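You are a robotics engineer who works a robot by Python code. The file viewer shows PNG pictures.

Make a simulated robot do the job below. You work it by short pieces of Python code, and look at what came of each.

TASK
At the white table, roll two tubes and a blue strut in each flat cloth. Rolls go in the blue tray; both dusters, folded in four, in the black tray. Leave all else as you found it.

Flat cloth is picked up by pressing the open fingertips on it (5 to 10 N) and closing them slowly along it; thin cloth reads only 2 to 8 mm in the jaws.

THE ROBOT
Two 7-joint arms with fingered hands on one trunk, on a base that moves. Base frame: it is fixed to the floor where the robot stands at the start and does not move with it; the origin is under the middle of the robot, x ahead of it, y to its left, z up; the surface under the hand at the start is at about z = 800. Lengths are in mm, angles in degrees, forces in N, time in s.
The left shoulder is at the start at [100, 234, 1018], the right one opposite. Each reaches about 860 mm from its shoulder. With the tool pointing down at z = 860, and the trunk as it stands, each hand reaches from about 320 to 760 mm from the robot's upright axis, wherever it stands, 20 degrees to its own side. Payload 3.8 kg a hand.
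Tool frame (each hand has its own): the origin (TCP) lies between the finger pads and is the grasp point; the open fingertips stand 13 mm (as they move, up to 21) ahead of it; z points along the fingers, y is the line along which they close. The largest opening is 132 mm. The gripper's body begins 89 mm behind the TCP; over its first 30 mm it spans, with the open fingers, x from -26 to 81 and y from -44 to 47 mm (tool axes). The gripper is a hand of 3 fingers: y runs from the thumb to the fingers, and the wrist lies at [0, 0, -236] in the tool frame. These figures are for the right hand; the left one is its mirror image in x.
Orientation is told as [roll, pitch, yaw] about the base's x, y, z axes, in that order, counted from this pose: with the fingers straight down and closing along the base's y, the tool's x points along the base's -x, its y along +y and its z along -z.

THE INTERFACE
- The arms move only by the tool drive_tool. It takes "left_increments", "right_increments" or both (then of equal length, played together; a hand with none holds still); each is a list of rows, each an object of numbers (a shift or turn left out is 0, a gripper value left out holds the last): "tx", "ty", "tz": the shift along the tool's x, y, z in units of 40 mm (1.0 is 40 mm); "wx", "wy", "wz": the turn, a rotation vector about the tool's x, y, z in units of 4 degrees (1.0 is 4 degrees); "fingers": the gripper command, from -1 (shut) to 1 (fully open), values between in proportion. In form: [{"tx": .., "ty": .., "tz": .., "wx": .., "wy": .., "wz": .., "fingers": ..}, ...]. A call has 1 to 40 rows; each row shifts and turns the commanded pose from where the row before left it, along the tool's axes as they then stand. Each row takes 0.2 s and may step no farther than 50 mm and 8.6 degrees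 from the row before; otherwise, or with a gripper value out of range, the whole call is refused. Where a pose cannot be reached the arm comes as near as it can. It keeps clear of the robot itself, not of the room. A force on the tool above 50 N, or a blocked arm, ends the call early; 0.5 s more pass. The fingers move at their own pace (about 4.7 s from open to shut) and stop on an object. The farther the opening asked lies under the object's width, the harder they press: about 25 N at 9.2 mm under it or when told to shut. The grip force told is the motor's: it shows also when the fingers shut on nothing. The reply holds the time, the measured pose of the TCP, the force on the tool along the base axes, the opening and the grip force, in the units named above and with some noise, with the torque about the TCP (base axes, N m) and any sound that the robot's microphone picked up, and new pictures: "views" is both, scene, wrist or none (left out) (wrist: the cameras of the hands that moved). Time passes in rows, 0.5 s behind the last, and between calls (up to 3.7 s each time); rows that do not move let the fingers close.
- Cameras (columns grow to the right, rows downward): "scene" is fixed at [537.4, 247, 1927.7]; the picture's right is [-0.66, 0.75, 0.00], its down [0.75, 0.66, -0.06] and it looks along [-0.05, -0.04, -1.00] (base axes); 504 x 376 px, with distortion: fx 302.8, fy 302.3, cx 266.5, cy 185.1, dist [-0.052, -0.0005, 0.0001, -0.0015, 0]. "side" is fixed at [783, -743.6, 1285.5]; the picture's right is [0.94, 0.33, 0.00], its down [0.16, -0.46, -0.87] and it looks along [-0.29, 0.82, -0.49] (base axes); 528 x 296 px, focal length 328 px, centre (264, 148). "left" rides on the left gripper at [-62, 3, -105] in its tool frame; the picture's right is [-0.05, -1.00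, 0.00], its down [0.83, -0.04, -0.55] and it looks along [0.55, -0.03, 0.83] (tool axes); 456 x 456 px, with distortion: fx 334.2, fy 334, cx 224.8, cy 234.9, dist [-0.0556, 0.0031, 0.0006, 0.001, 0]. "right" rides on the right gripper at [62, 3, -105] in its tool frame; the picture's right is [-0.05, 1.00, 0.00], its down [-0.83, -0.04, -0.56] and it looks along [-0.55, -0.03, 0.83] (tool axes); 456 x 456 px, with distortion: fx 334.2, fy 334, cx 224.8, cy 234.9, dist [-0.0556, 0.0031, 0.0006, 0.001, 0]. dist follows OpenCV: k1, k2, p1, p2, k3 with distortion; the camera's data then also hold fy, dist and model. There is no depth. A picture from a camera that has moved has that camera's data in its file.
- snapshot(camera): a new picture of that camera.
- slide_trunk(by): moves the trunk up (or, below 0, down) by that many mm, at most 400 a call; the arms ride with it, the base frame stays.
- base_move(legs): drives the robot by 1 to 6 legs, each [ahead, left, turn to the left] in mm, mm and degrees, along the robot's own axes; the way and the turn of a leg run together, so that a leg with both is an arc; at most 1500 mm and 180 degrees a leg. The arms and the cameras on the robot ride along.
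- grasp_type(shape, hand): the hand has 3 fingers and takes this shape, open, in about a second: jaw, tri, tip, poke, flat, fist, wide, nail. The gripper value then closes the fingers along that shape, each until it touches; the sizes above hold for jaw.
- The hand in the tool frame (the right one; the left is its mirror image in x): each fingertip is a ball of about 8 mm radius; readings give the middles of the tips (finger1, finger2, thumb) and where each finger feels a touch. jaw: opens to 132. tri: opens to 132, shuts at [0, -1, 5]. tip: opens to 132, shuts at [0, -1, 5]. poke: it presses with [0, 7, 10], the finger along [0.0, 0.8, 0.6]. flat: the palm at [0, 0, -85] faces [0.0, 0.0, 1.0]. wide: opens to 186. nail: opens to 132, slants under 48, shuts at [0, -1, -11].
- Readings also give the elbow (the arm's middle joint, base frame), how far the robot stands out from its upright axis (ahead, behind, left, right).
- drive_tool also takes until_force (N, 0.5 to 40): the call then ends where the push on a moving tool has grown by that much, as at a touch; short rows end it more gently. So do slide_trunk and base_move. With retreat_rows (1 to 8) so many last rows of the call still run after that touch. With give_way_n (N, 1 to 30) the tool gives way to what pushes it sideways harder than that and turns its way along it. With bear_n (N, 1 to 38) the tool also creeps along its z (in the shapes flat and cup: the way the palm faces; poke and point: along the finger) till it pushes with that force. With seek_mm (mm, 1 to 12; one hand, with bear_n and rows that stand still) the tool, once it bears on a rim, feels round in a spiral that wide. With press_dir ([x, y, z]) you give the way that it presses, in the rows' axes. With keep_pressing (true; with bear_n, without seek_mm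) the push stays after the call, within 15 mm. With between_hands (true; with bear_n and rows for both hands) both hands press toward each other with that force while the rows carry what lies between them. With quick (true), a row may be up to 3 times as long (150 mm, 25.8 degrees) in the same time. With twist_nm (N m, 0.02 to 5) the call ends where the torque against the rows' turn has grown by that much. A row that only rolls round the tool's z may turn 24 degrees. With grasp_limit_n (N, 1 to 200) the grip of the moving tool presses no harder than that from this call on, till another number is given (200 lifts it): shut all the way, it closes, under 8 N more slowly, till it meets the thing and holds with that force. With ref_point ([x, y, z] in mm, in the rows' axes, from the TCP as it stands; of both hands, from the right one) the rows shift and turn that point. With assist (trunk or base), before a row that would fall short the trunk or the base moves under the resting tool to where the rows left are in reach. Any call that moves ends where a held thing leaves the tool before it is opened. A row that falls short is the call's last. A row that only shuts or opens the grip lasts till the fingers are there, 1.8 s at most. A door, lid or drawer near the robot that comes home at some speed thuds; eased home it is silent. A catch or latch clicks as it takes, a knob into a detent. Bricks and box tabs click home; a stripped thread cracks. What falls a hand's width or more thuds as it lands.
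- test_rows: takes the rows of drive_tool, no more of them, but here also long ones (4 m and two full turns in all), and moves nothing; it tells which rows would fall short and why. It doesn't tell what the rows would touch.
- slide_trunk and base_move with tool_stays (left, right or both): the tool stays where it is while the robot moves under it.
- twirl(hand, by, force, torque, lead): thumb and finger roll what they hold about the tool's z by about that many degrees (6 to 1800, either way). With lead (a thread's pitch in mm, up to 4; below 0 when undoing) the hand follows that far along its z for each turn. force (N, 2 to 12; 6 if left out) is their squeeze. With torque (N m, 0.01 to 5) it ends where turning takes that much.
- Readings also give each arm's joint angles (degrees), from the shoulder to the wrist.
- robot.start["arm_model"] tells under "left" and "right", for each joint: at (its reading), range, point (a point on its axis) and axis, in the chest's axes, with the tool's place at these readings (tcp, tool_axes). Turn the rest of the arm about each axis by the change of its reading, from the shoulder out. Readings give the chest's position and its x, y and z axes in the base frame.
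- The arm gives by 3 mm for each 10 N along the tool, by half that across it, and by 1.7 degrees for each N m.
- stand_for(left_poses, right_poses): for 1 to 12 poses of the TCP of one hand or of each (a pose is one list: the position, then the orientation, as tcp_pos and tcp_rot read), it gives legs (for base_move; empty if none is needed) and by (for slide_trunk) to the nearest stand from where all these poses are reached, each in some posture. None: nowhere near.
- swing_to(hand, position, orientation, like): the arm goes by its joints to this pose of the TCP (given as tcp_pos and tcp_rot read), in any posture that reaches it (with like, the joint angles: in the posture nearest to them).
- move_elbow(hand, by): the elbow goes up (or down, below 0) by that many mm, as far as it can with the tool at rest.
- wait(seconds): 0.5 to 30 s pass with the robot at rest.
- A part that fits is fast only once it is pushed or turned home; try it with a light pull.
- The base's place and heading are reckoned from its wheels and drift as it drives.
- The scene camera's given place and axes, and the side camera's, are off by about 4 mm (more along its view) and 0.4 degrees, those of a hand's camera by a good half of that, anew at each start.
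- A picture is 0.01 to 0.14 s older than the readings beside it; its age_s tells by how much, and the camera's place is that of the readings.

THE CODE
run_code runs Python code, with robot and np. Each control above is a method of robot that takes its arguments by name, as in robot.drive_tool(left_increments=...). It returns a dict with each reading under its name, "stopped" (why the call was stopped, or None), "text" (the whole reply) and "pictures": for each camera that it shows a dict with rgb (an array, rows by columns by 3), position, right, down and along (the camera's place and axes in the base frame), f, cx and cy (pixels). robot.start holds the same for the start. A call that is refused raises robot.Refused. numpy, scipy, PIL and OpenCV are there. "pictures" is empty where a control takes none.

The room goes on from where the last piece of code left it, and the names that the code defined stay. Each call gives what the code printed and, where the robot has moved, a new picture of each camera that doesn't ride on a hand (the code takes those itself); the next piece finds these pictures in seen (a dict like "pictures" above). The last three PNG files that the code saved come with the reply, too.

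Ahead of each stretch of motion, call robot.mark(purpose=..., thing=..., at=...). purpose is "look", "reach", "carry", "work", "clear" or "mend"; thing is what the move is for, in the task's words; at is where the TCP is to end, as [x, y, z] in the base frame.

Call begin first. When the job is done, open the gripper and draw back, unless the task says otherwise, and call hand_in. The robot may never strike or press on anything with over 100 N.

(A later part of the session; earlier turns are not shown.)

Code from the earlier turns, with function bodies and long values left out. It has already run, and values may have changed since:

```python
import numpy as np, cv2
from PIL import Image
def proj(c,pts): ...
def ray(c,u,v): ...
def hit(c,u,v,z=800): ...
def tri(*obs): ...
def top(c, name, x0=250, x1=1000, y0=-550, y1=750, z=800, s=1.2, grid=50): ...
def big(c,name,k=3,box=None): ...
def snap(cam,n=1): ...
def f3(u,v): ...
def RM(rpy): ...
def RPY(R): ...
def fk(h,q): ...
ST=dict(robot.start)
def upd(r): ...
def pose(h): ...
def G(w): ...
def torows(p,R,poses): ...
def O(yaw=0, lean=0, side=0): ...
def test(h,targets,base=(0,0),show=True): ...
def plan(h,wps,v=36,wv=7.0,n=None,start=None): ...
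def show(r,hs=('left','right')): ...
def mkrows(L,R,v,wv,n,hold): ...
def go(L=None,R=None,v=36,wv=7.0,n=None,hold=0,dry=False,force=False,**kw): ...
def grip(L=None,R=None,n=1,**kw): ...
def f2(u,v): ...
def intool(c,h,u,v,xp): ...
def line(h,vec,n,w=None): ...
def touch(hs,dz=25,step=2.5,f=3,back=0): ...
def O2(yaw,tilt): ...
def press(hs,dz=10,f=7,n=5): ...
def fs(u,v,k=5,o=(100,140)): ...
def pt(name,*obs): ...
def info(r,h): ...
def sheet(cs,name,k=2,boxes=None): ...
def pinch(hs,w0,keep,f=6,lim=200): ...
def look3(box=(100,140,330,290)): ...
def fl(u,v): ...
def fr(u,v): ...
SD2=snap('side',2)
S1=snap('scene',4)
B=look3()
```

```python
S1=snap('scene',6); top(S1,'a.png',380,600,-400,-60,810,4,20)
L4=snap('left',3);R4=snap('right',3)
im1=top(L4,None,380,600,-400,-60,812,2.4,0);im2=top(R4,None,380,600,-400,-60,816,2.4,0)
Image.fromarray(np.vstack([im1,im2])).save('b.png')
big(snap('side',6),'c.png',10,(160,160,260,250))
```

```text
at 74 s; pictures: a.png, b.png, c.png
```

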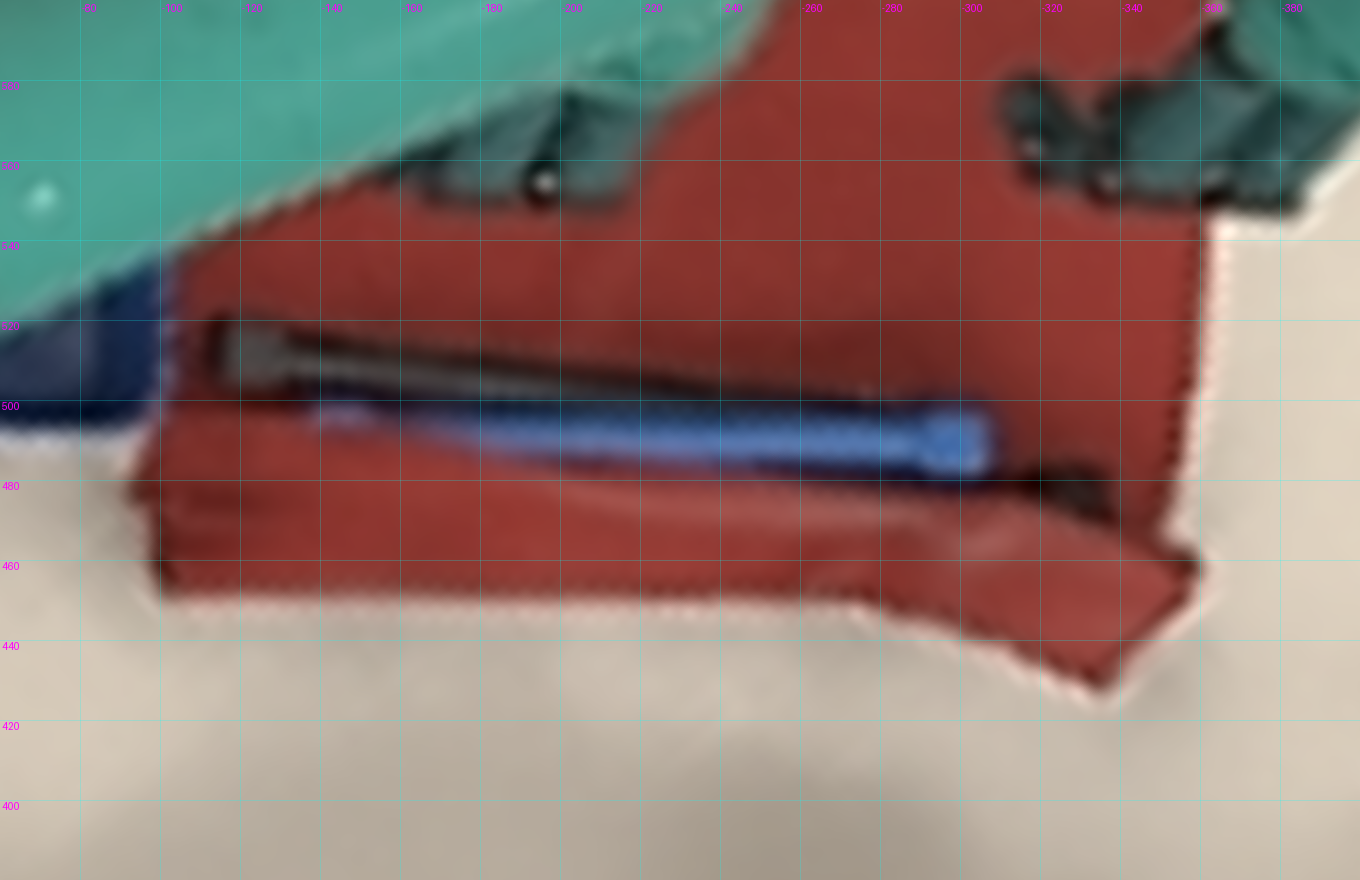

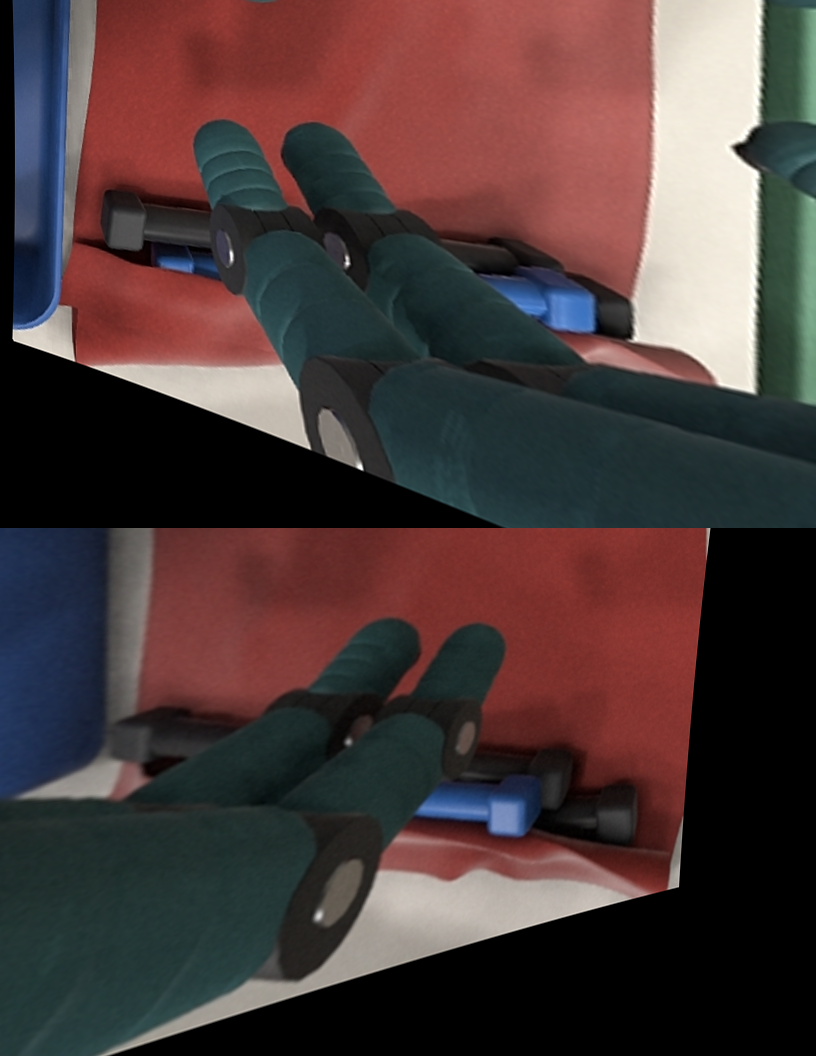

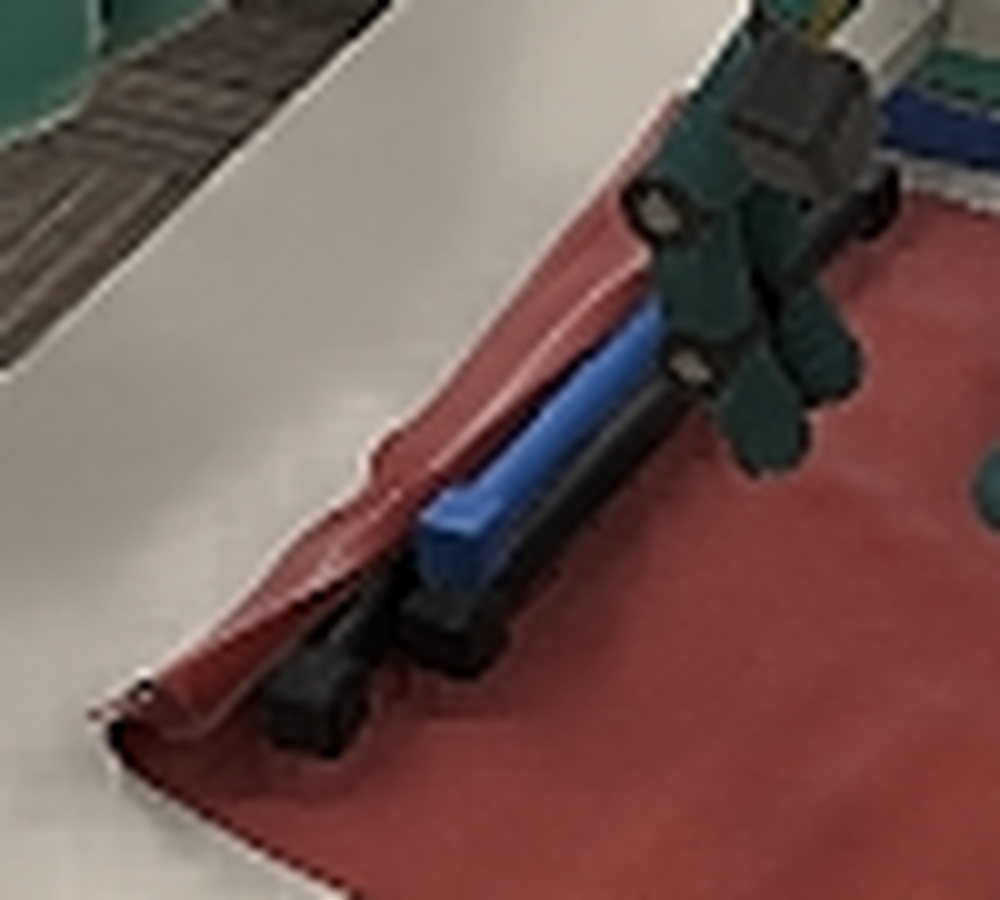

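```python
robot.mark(purpose='mend',thing='slumped flap of the red cloth',at=[450,-210,850])
go(L=[([500,-124,880],O2(90,0),4),([455,-120,858],O2(90,6),4)],
   R=[([500,-292,885],O2(89,0),4),([440,-300,860],O2(89,6),4)])
L4=snap('left',3);R4=snap('right',3)
big(L4,'a.png',2);big(R4,'b.png',2)
im1=top(L4,None,390,560,-380,-60,810,3,20);im2=top(R4,None,390,560,-380,-60,814,3,20)
Image.fromarray(np.vstack([im1,im2])).save('c.png')
```

```text
left p [454.8, -119.8, 857.3] rot [-6.2, 0.2, 90.0] F [0.4, -0.2, 0.1] w 5.0 gf 0.1 q [130, 60, -78, 133, -81, 85, 101]
right p [439.5, -300.7, 859.0] rot [-6.1, -0.3, 89.3] F [0.1, -0.1, 0.2] w 2.9 gf 0.0 q [127, 66, -75, 139, 100, -86, -78]
  > left joints allow a turn about the tool's z of: [270.0, -70.0]
  > right joints allow a turn about the tool's z of: [250.0, -90.0]
at 75 s; pictures: scene, side, a.png, b.png, c.png
```

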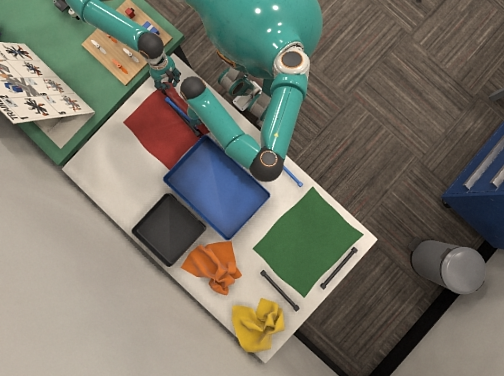

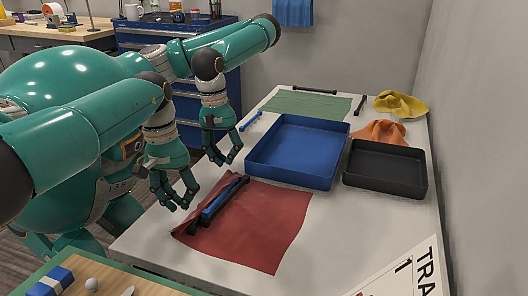

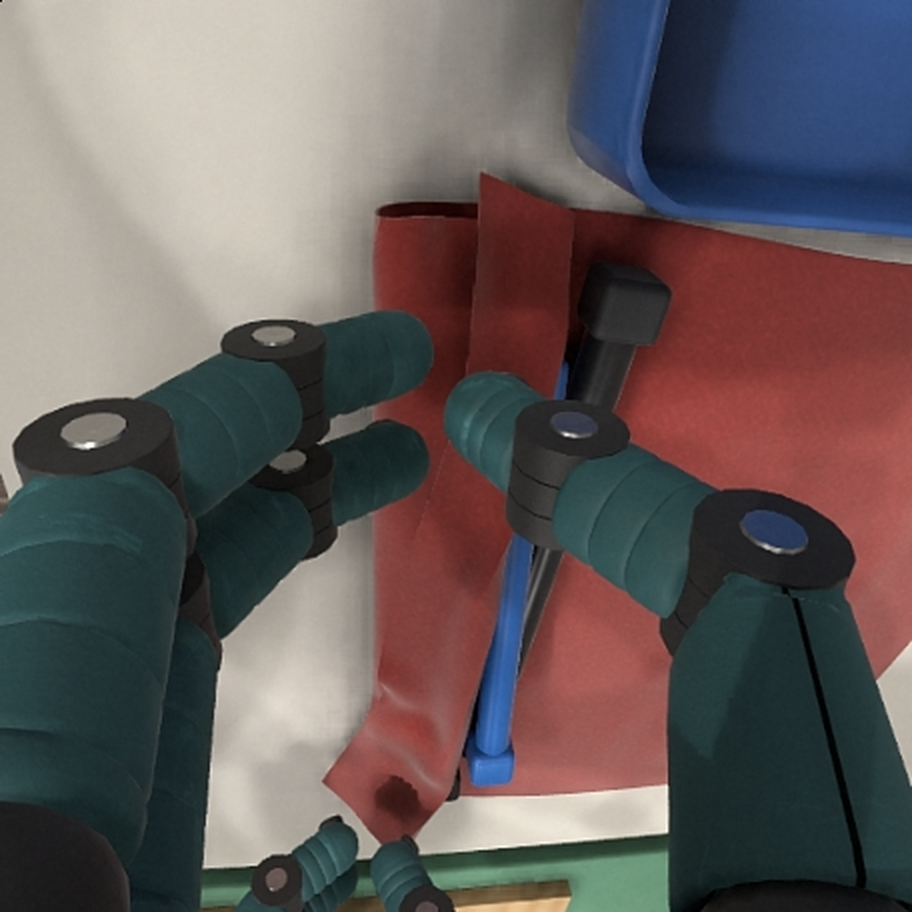

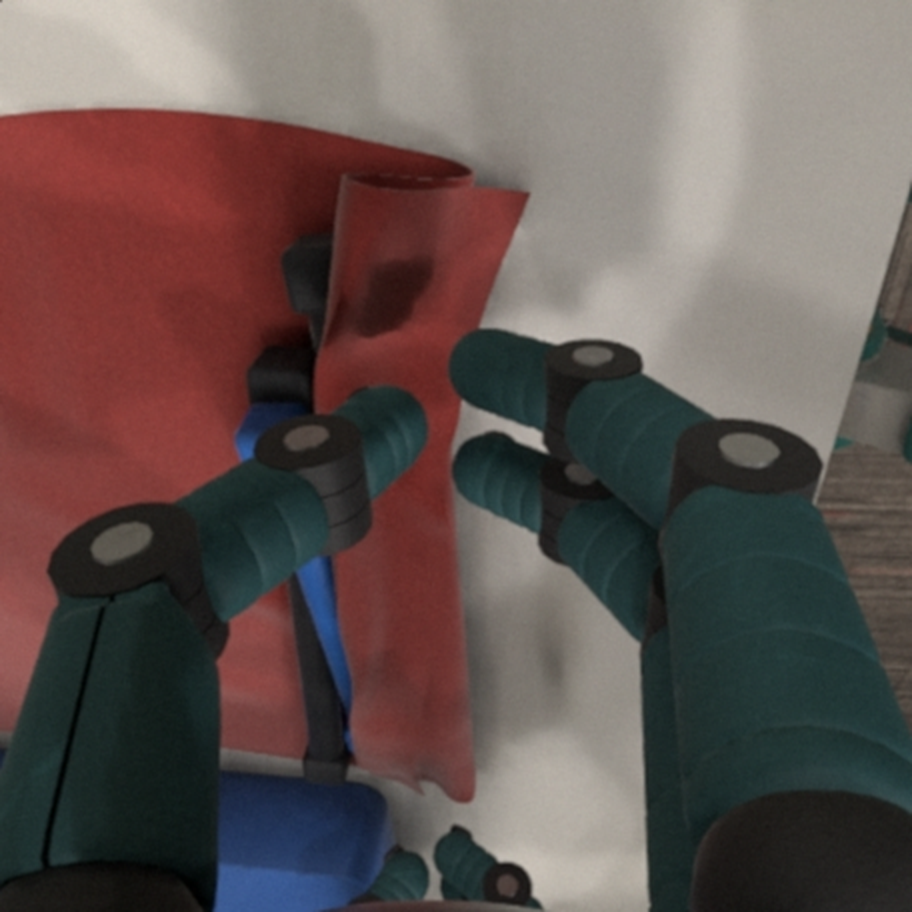

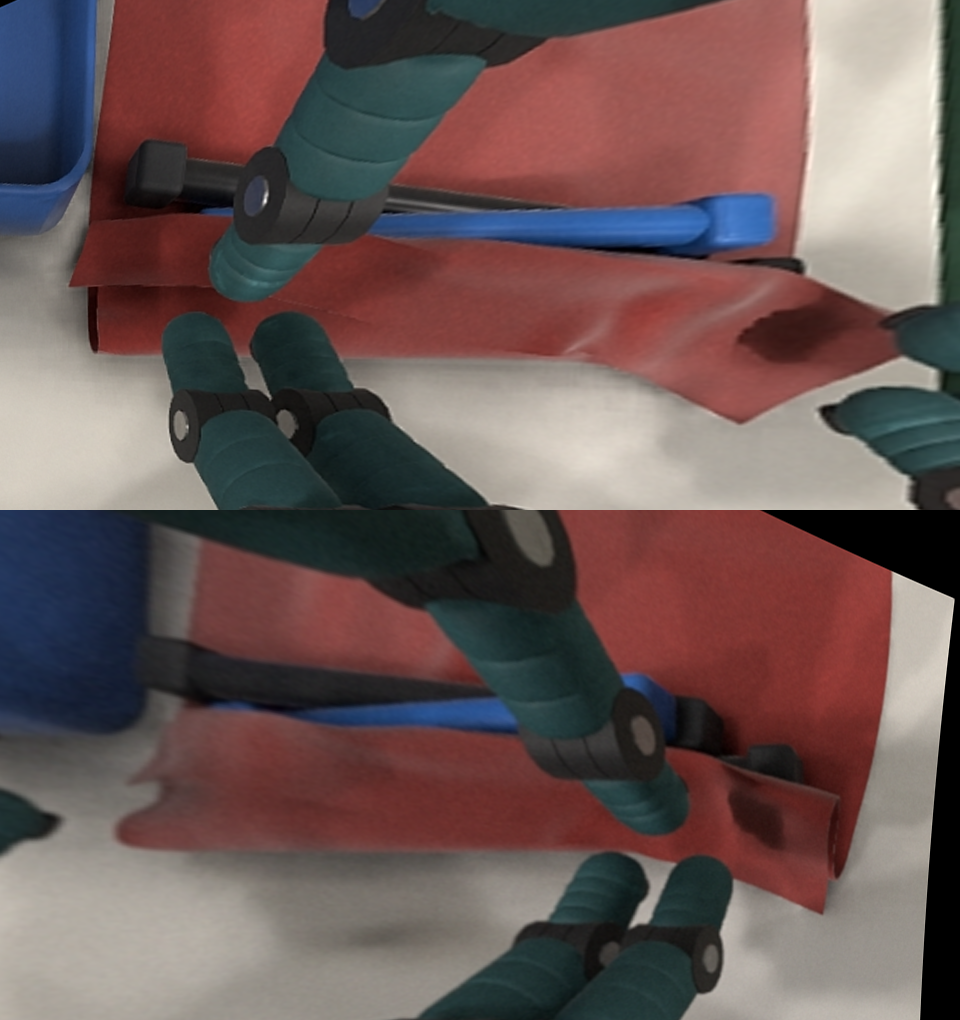

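```python
go(L=[([455,-108,828],O2(90,-3),22)],R=[([425,-312,835],O2(89,-8),22)],n=5)
a={h+'_increments':line(h,[0,0,-d],3)+[{}]*5 for h,d in(('left',9),('right',11))}
r=upd(robot.drive_tool(**a,bear_n=2.5)); show(r); info(r,'left'); info(r,'right')
B=look3()
a={'left_increments':line('left',[-80,0,0],12),'right_increments':line('right',[-45,0,0],12)}
print(robot.test_rows(**a)['text'])
```

```text
left p [455.1, -107.5, 828.6] rot [3.1, -0.2, 90.1] F [-0.2, -0.1, 0.3] w 21.8 gf 0.0 q [125, 61, -80, 128, -77, 84, 93]
right p [425.3, -311.6, 835.3] rot [8.0, 0.3, 89.2] F [-0.1, -0.5, -0.3] w 20.6 gf 0.1 q [121, 67, -76, 132, 108, -86, -87]
  > left joints allow a turn about the tool's z of: [270.0, -80.0]
  > right joints allow a turn about the tool's z of: [280.0, -90.0]
left p [454.4, -107.9, 813.4] rot [3.0, -0.1, 90.1] F [0.1, 0.2, 1.6] w 22.3 gf 0.0 q [123, 61, -81, 128, -80, 83, 94]
right p [425.0, -311.8, 819.7] rot [7.7, 0.3, 89.1] F [0.8, -0.3, 3.5] w 21.0 gf 0.1 q [119, 67, -76, 133, 106, -85, -86]
  > left joints allow a turn about the tool's z of: [260.0, -80.0]
  > right joints allow a turn about the tool's z of: [280.0, -90.0]
   tips [[-12.2, 18.5, 5.7], [11.6, 18.8, 5.6], [-0.2, -19.3, 3.6]] touch None t 79.0
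   tips [[11.6, 19.1, 5.9], [-11.7, 19.1, 5.9], [0.4, -18.4, 4.3]] touch None t 79.0
every row is in reach
left fingertips at the last pose, as now bent (base frame): [[355.0, -96.0, 809.0], [355.0, -120.0, 809.0], [394.0, -108.0, 808.0]]
right fingertips at the last pose, as now bent (base frame): [[360.0, -324.0, 816.0], [360.0, -300.0, 816.0], [398.0, -313.0, 813.0]]
at 79 s; pictures: scene, side, a.png, c.png
```

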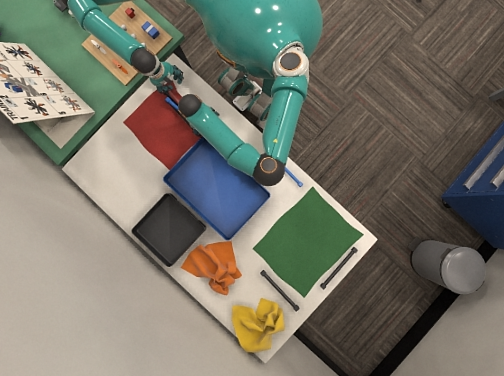

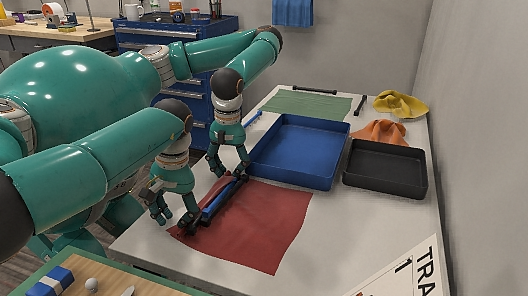

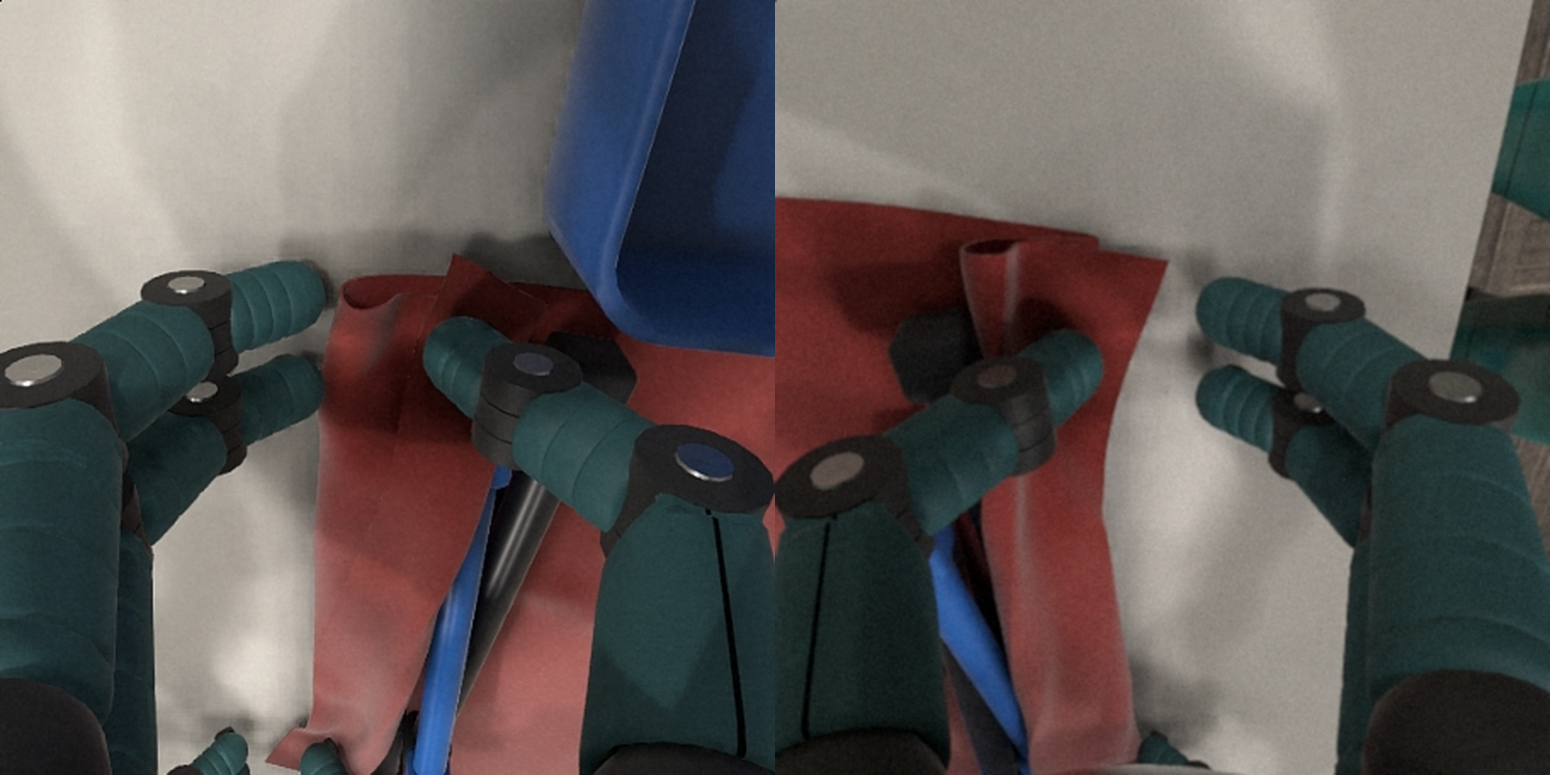

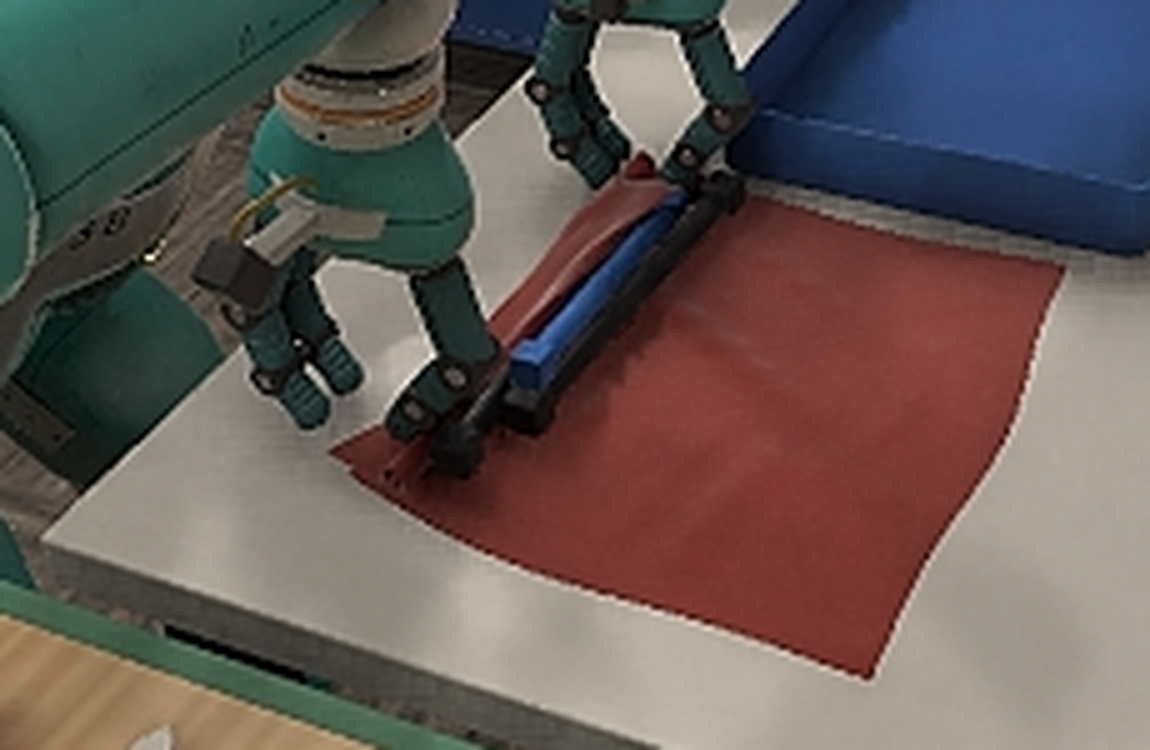

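```python
a={'left_increments':line('left',[-40,0,0],6),'right_increments':line('right',[-22,0,0],6)}
r=upd(robot.drive_tool(**a,bear_n=2.5)); show(r)
B=look3()
```

```text
left p [414.7, -107.5, 814.2] rot [3.0, -0.1, 90.2] F [0.5, -0.2, 0.3] w 22.7 gf 0.0 q [123, 60, -80, 136, -80, 82, 102]
right p [402.3, -311.8, 820.0] rot [7.9, 0.3, 89.1] F [0.3, -0.2, 0.7] w 21.0 gf 0.2 q [120, 67, -76, 137, 106, -84, -82]
  > left joints allow a turn about the tool's z of: [270.0, -70.0]
  > right joints allow a turn about the tool's z of: [260.0, -90.0]
at 81 s; pictures: scene, side, a.png, c.png
```

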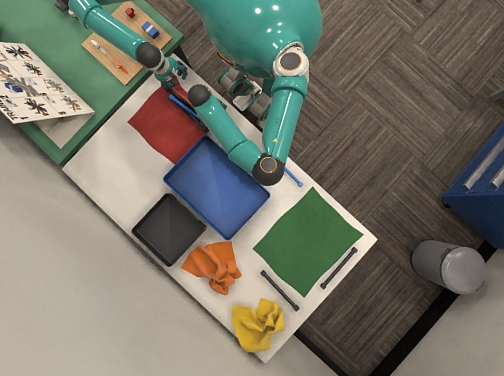

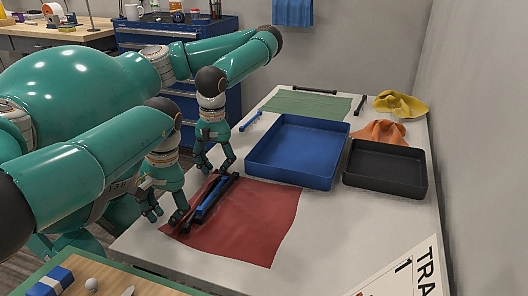

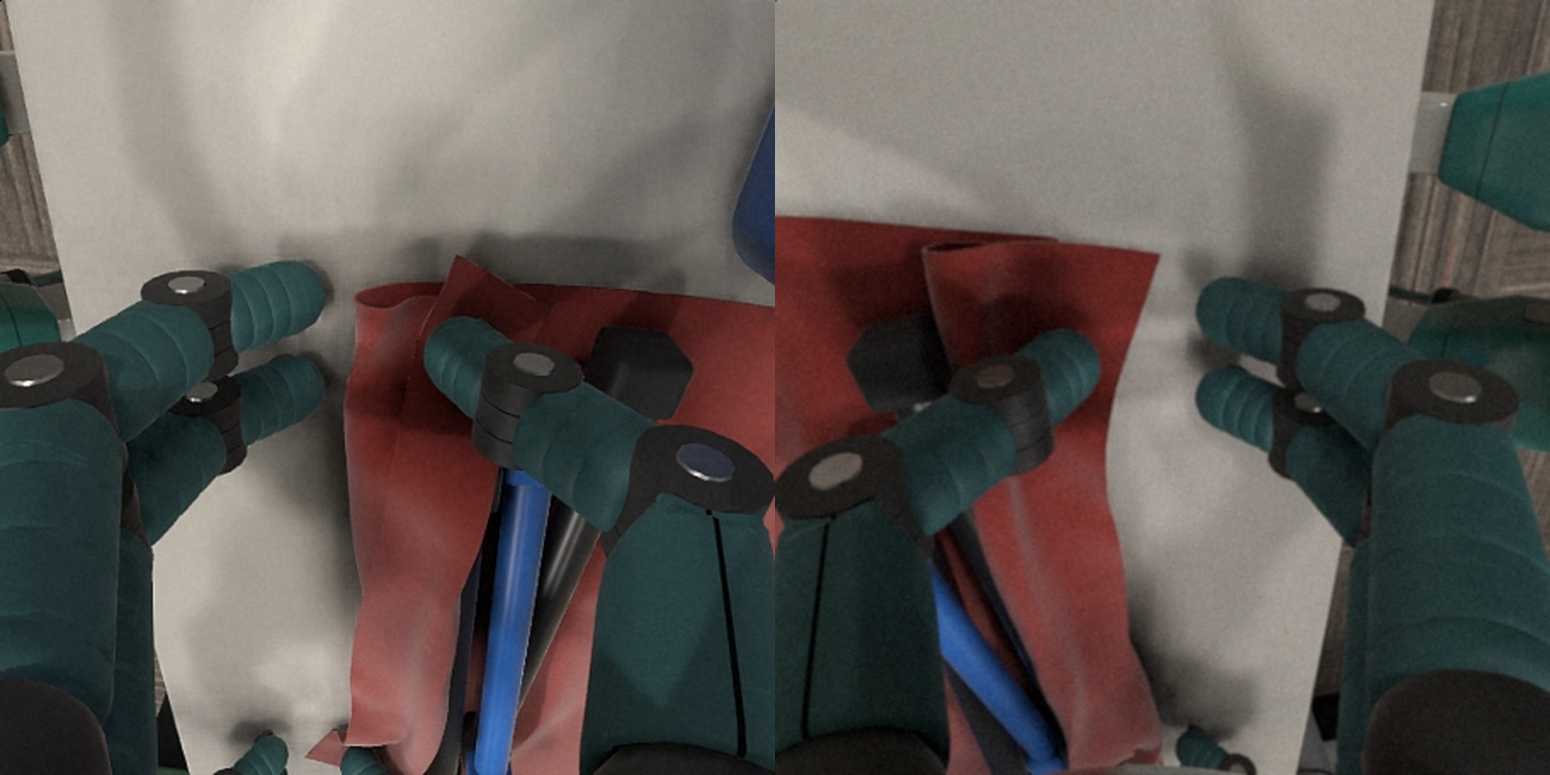

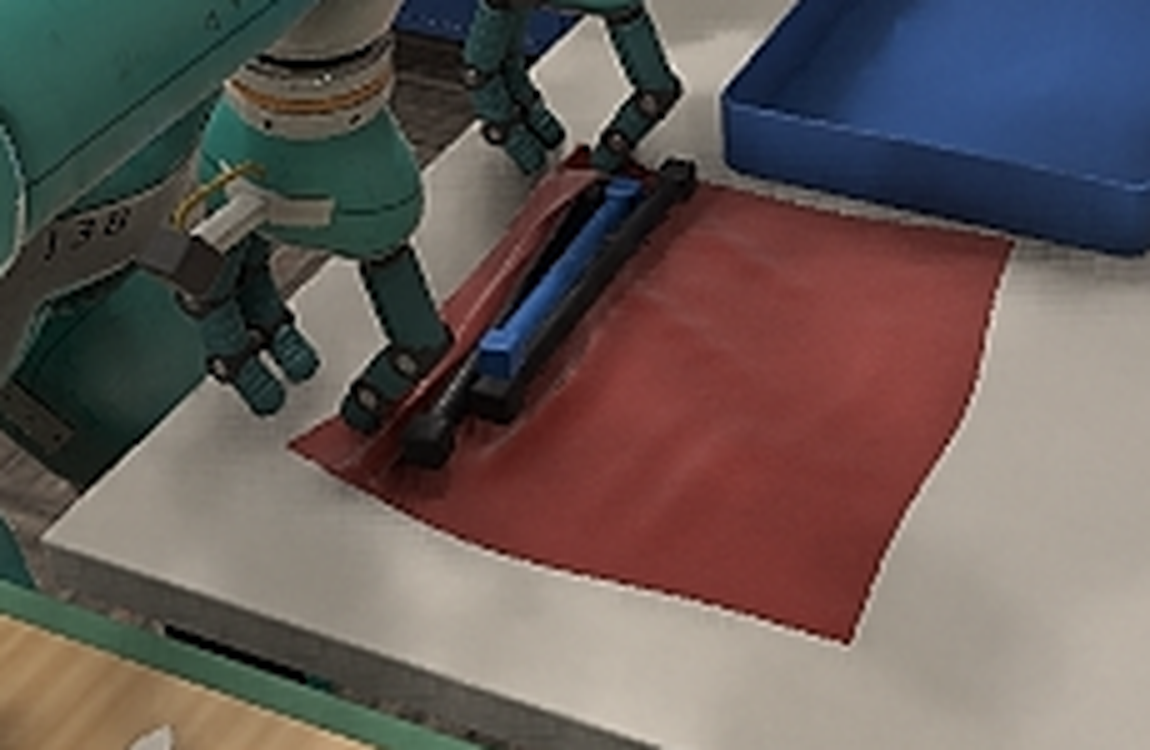

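```python
go(L=[([414,-112,830],O2(90,-3),22),([408,-140,838],O2(90,-5),22)],n=3)
def tipw(h,i): p,R=pose(h); return p+R@np.array(ST[h+'_fingertips'][i])
def at_tip(tip,R,off): return np.array(tip,float)-R@np.array(off,float)
t0=tipw('right',2); off=ST['right_fingertips'][2]; print(t0)
R1=O2(89,-16)
go(R=[(at_tip(t0+[-42,0,0],R1,off),R1,None)],n=8,bear_n=3)
B=look3()
top(B[0],'b.png',330,520,-380,-60,803,3,20)
```

```text
left p [407.7, -140.4, 838.0] rot [5.0, -0.3, 89.7] F [0.0, 0.0, 0.1] w 22.7 gf 0.1 q [127, 54, -77, 131, -74, 84, 104]
  > left joints allow a turn about the tool's z of: [280.0, -70.0]
[ 421.95097531 -312.60838351  813.14950121]
right p [362.1, -311.6, 822.1] rot [16.2, -0.1, 88.8] F [-0.1, -0.3, 0.2] w 21.0 gf 0.0 q [118, 67, -74, 139, 113, -83, -82]
  > right joints allow a turn about the tool's z of: [280.0, -100.0]
at 84 s; pictures: scene, side, a.png, c.png, b.png
```

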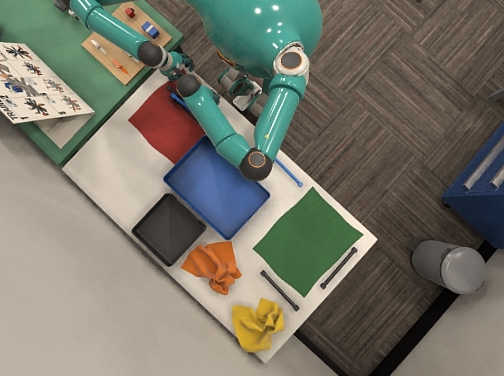

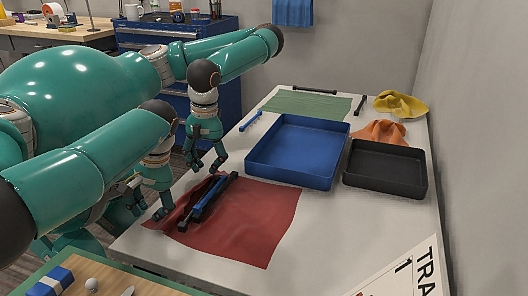

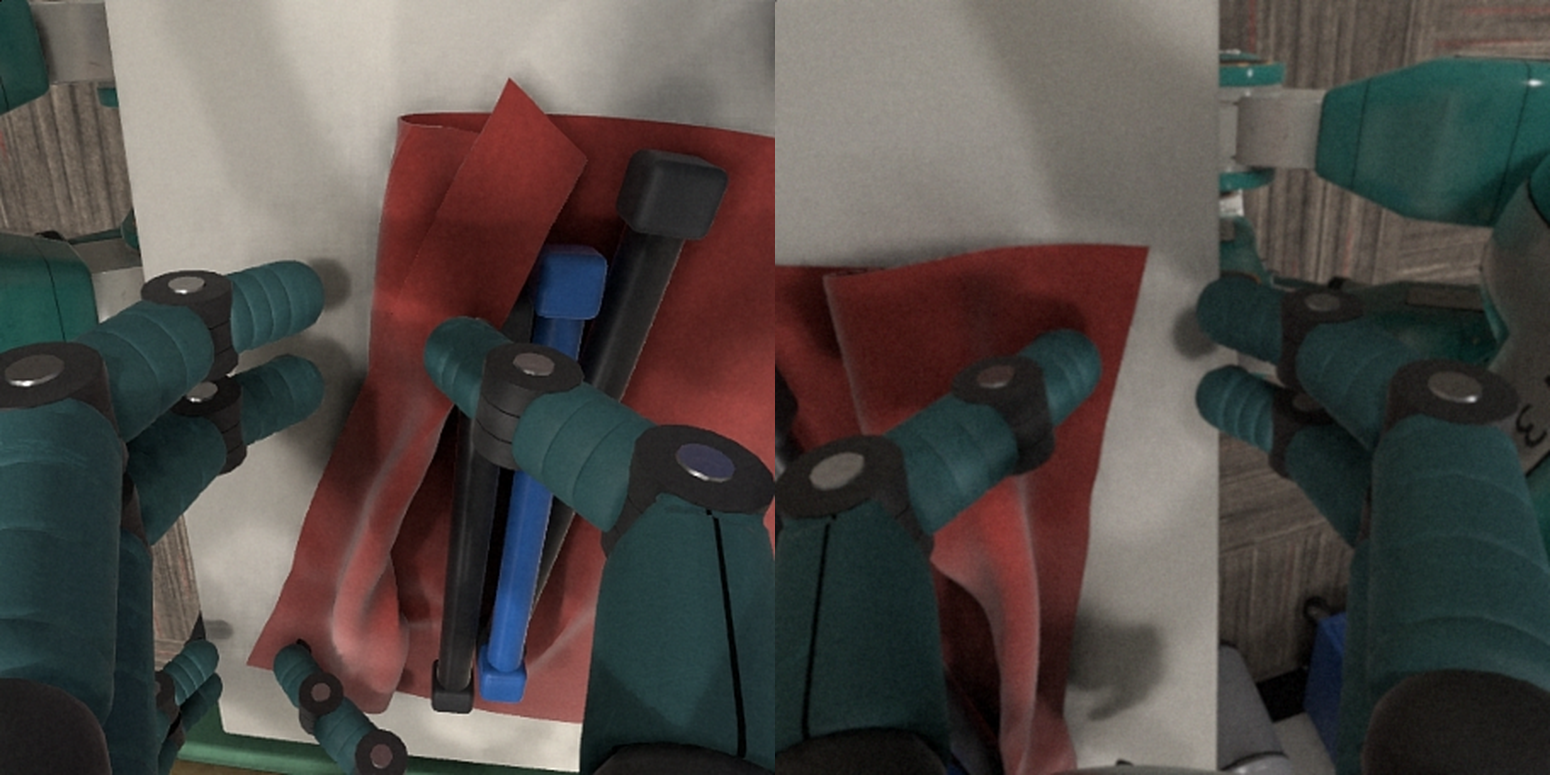

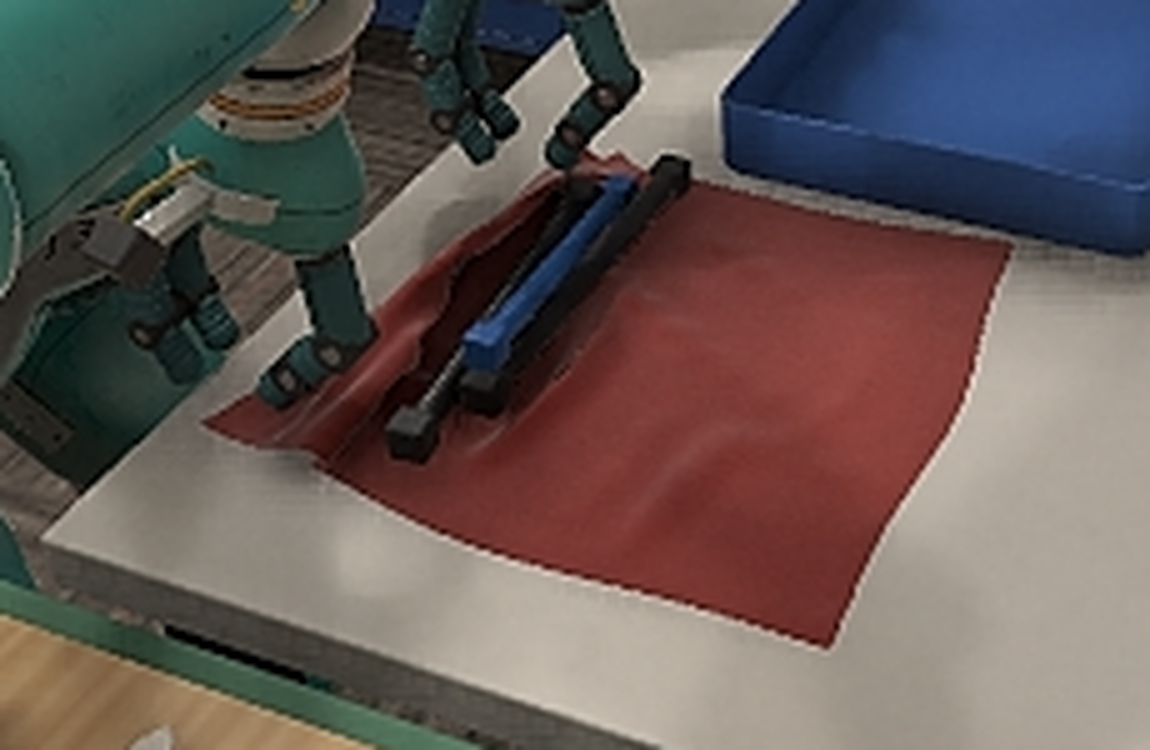

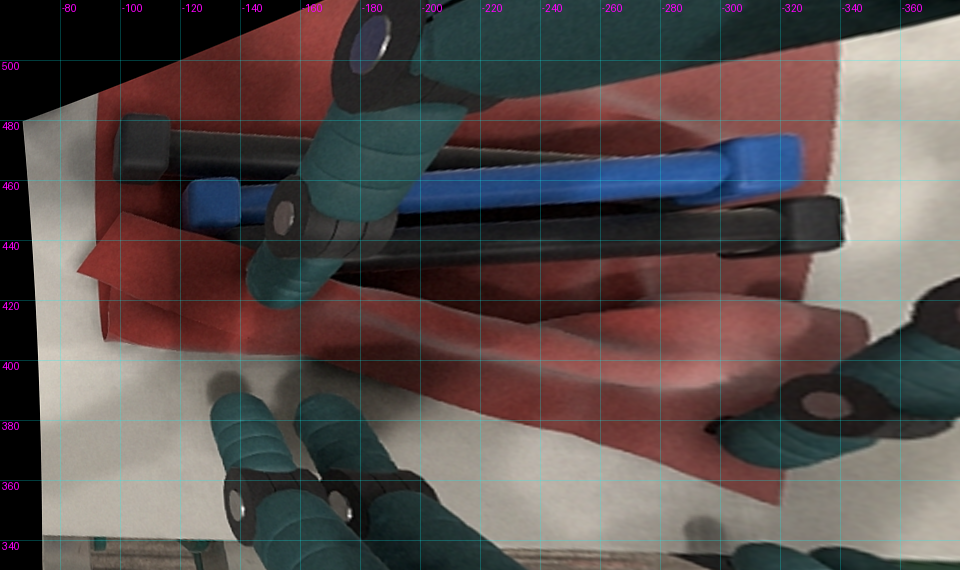

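```python
offL=[0,-19,3.6]
RL=O2(90,-7)
go(R=[([368,-312,850],O2(89,-12),22),([450,-300,880],O2(89,-4),22),([570,-262,865],O2(89,0),40),([585,-250,828],O2(89,0),40)],
   L=[([400,-150,838],O2(90,-5),22),(at_tip([393,-190,828],RL,offL),RL,22),(at_tip([392,-197,818],RL,offL),RL,22)])
a={h+'_increments':line(h,[0,0,-d],3)+[{}]*5 for h,d in(('left',9),('right',8))}
r=upd(robot.drive_tool(**a,bear_n=5)); show(r); info(r,'left'); info(r,'right')
B=look3()
```

```text
left p [373.9, -197.6, 823.9] rot [6.9, 0.0, 90.2] F [0.3, 0.1, 0.0] w 22.7 gf 0.1 q [128, 42, -79, 128, -75, 80, 112]
right p [584.4, -250.8, 827.1] rot [0.3, 0.1, 88.8] F [-0.1, 0.0, -0.3] w 38.6 gf 0.1 q [122, 51, -78, 100, 98, -89, -103]
  > left joints allow a turn about the tool's z of: [290.0, -60.0]
  > right joints allow a turn about the tool's z of: [280.0, -70.0]
left p [373.6, -197.2, 814.2] rot [6.7, 0.1, 90.2] F [-0.2, 0.9, 6.6] w 21.0 gf 0.1 q [128, 42, -80, 128, -76, 80, 113]
right p [584.1, -250.2, 817.3] rot [0.1, 0.0, 88.7] F [0.1, -0.9, 3.7] w 40.7 gf 0.0 q [121, 51, -78, 100, 97, -88, -103]
  > left joints allow a turn about the tool's z of: [280.0, -60.0]
  > right joints allow a turn about the tool's z of: [280.0, -70.0]
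   tips [[-12.2, 18.5, 5.7], [11.6, 18.8, 5.6], [-0.5, -19.3, 4.6]] touch None t 87.9
   tips [[11.7, 28.0, 4.9], [-12.2, 28.6, 5.3], [-1.1, -27.9, 4.0]] touch None t 87.9
at 88 s; pictures: scene, side, a.png, c.png
```

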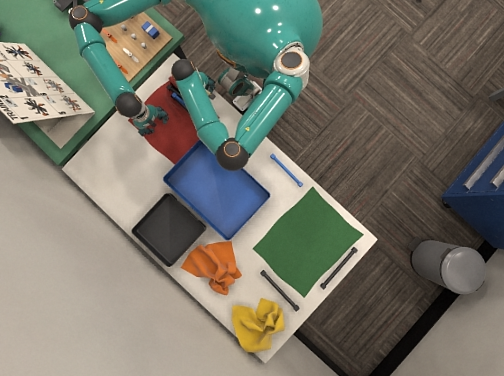

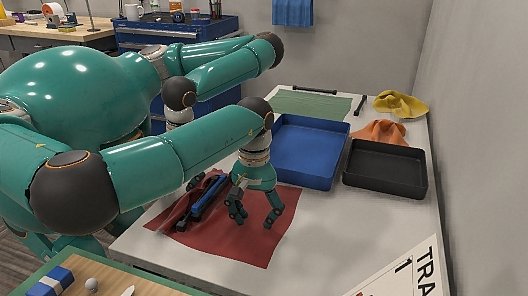

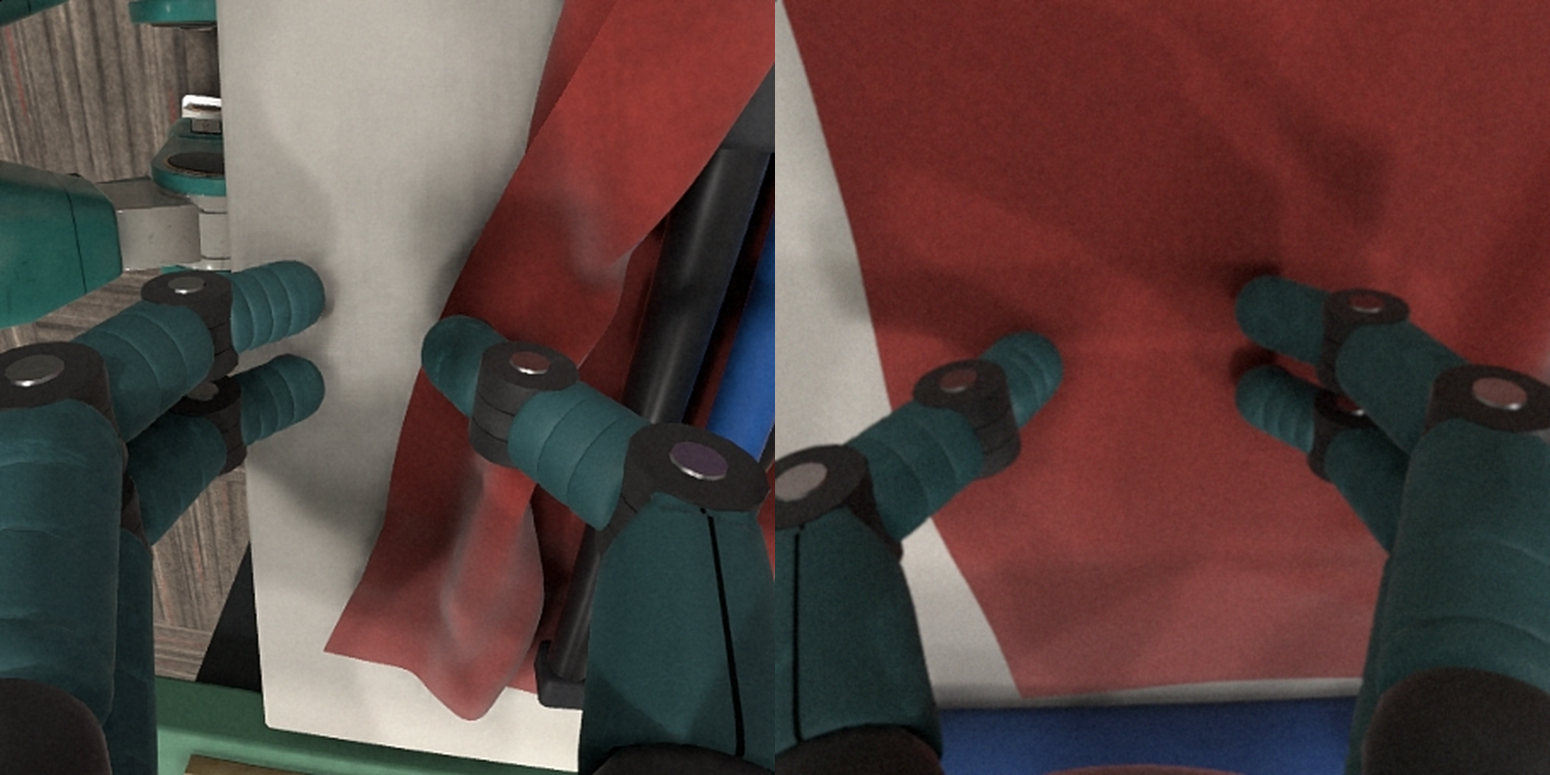

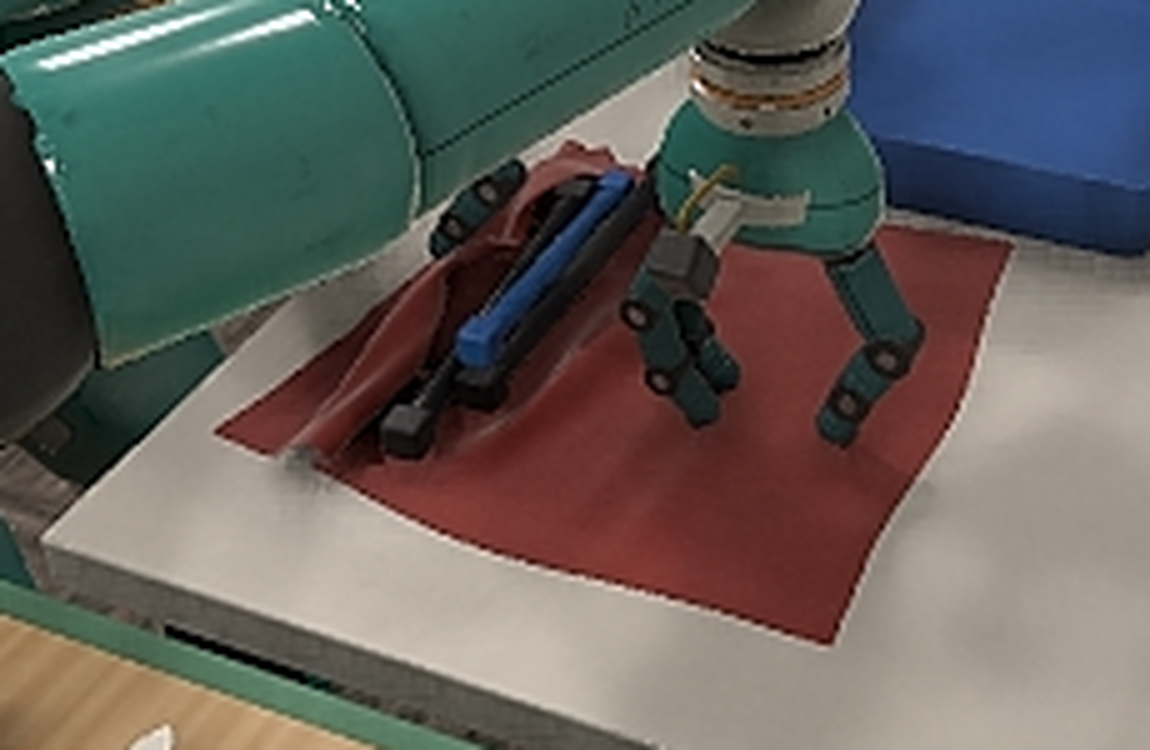

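```python
r=upd(robot.drive_tool(right_increments=line('right',[58,-18,0],14),bear_n=3.5)); show(r)
B=look3()
S1=snap('scene',3); top(S1,'b.png',330,740,-420,-60,800,2.5,20)
```

```text
left p [373.4, -197.3, 814.4] rot [6.7, 0.1, 90.2] F [-0.8, 0.1, 6.4] w 21.4 gf 0.0 q [128, 42, -80, 128, -76, 80, 113]
right p [642.0, -267.5, 817.5] rot [0.1, -0.2, 88.8] F [-1.4, 0.5, 4.4] w 40.5 gf 0.1 q [120, 49, -77, 87, 96, -89, -114]
  > right joints allow a turn about the tool's z of: [290.0, -50.0]
at 91 s; pictures: scene, side, a.png, c.png, b.png
```

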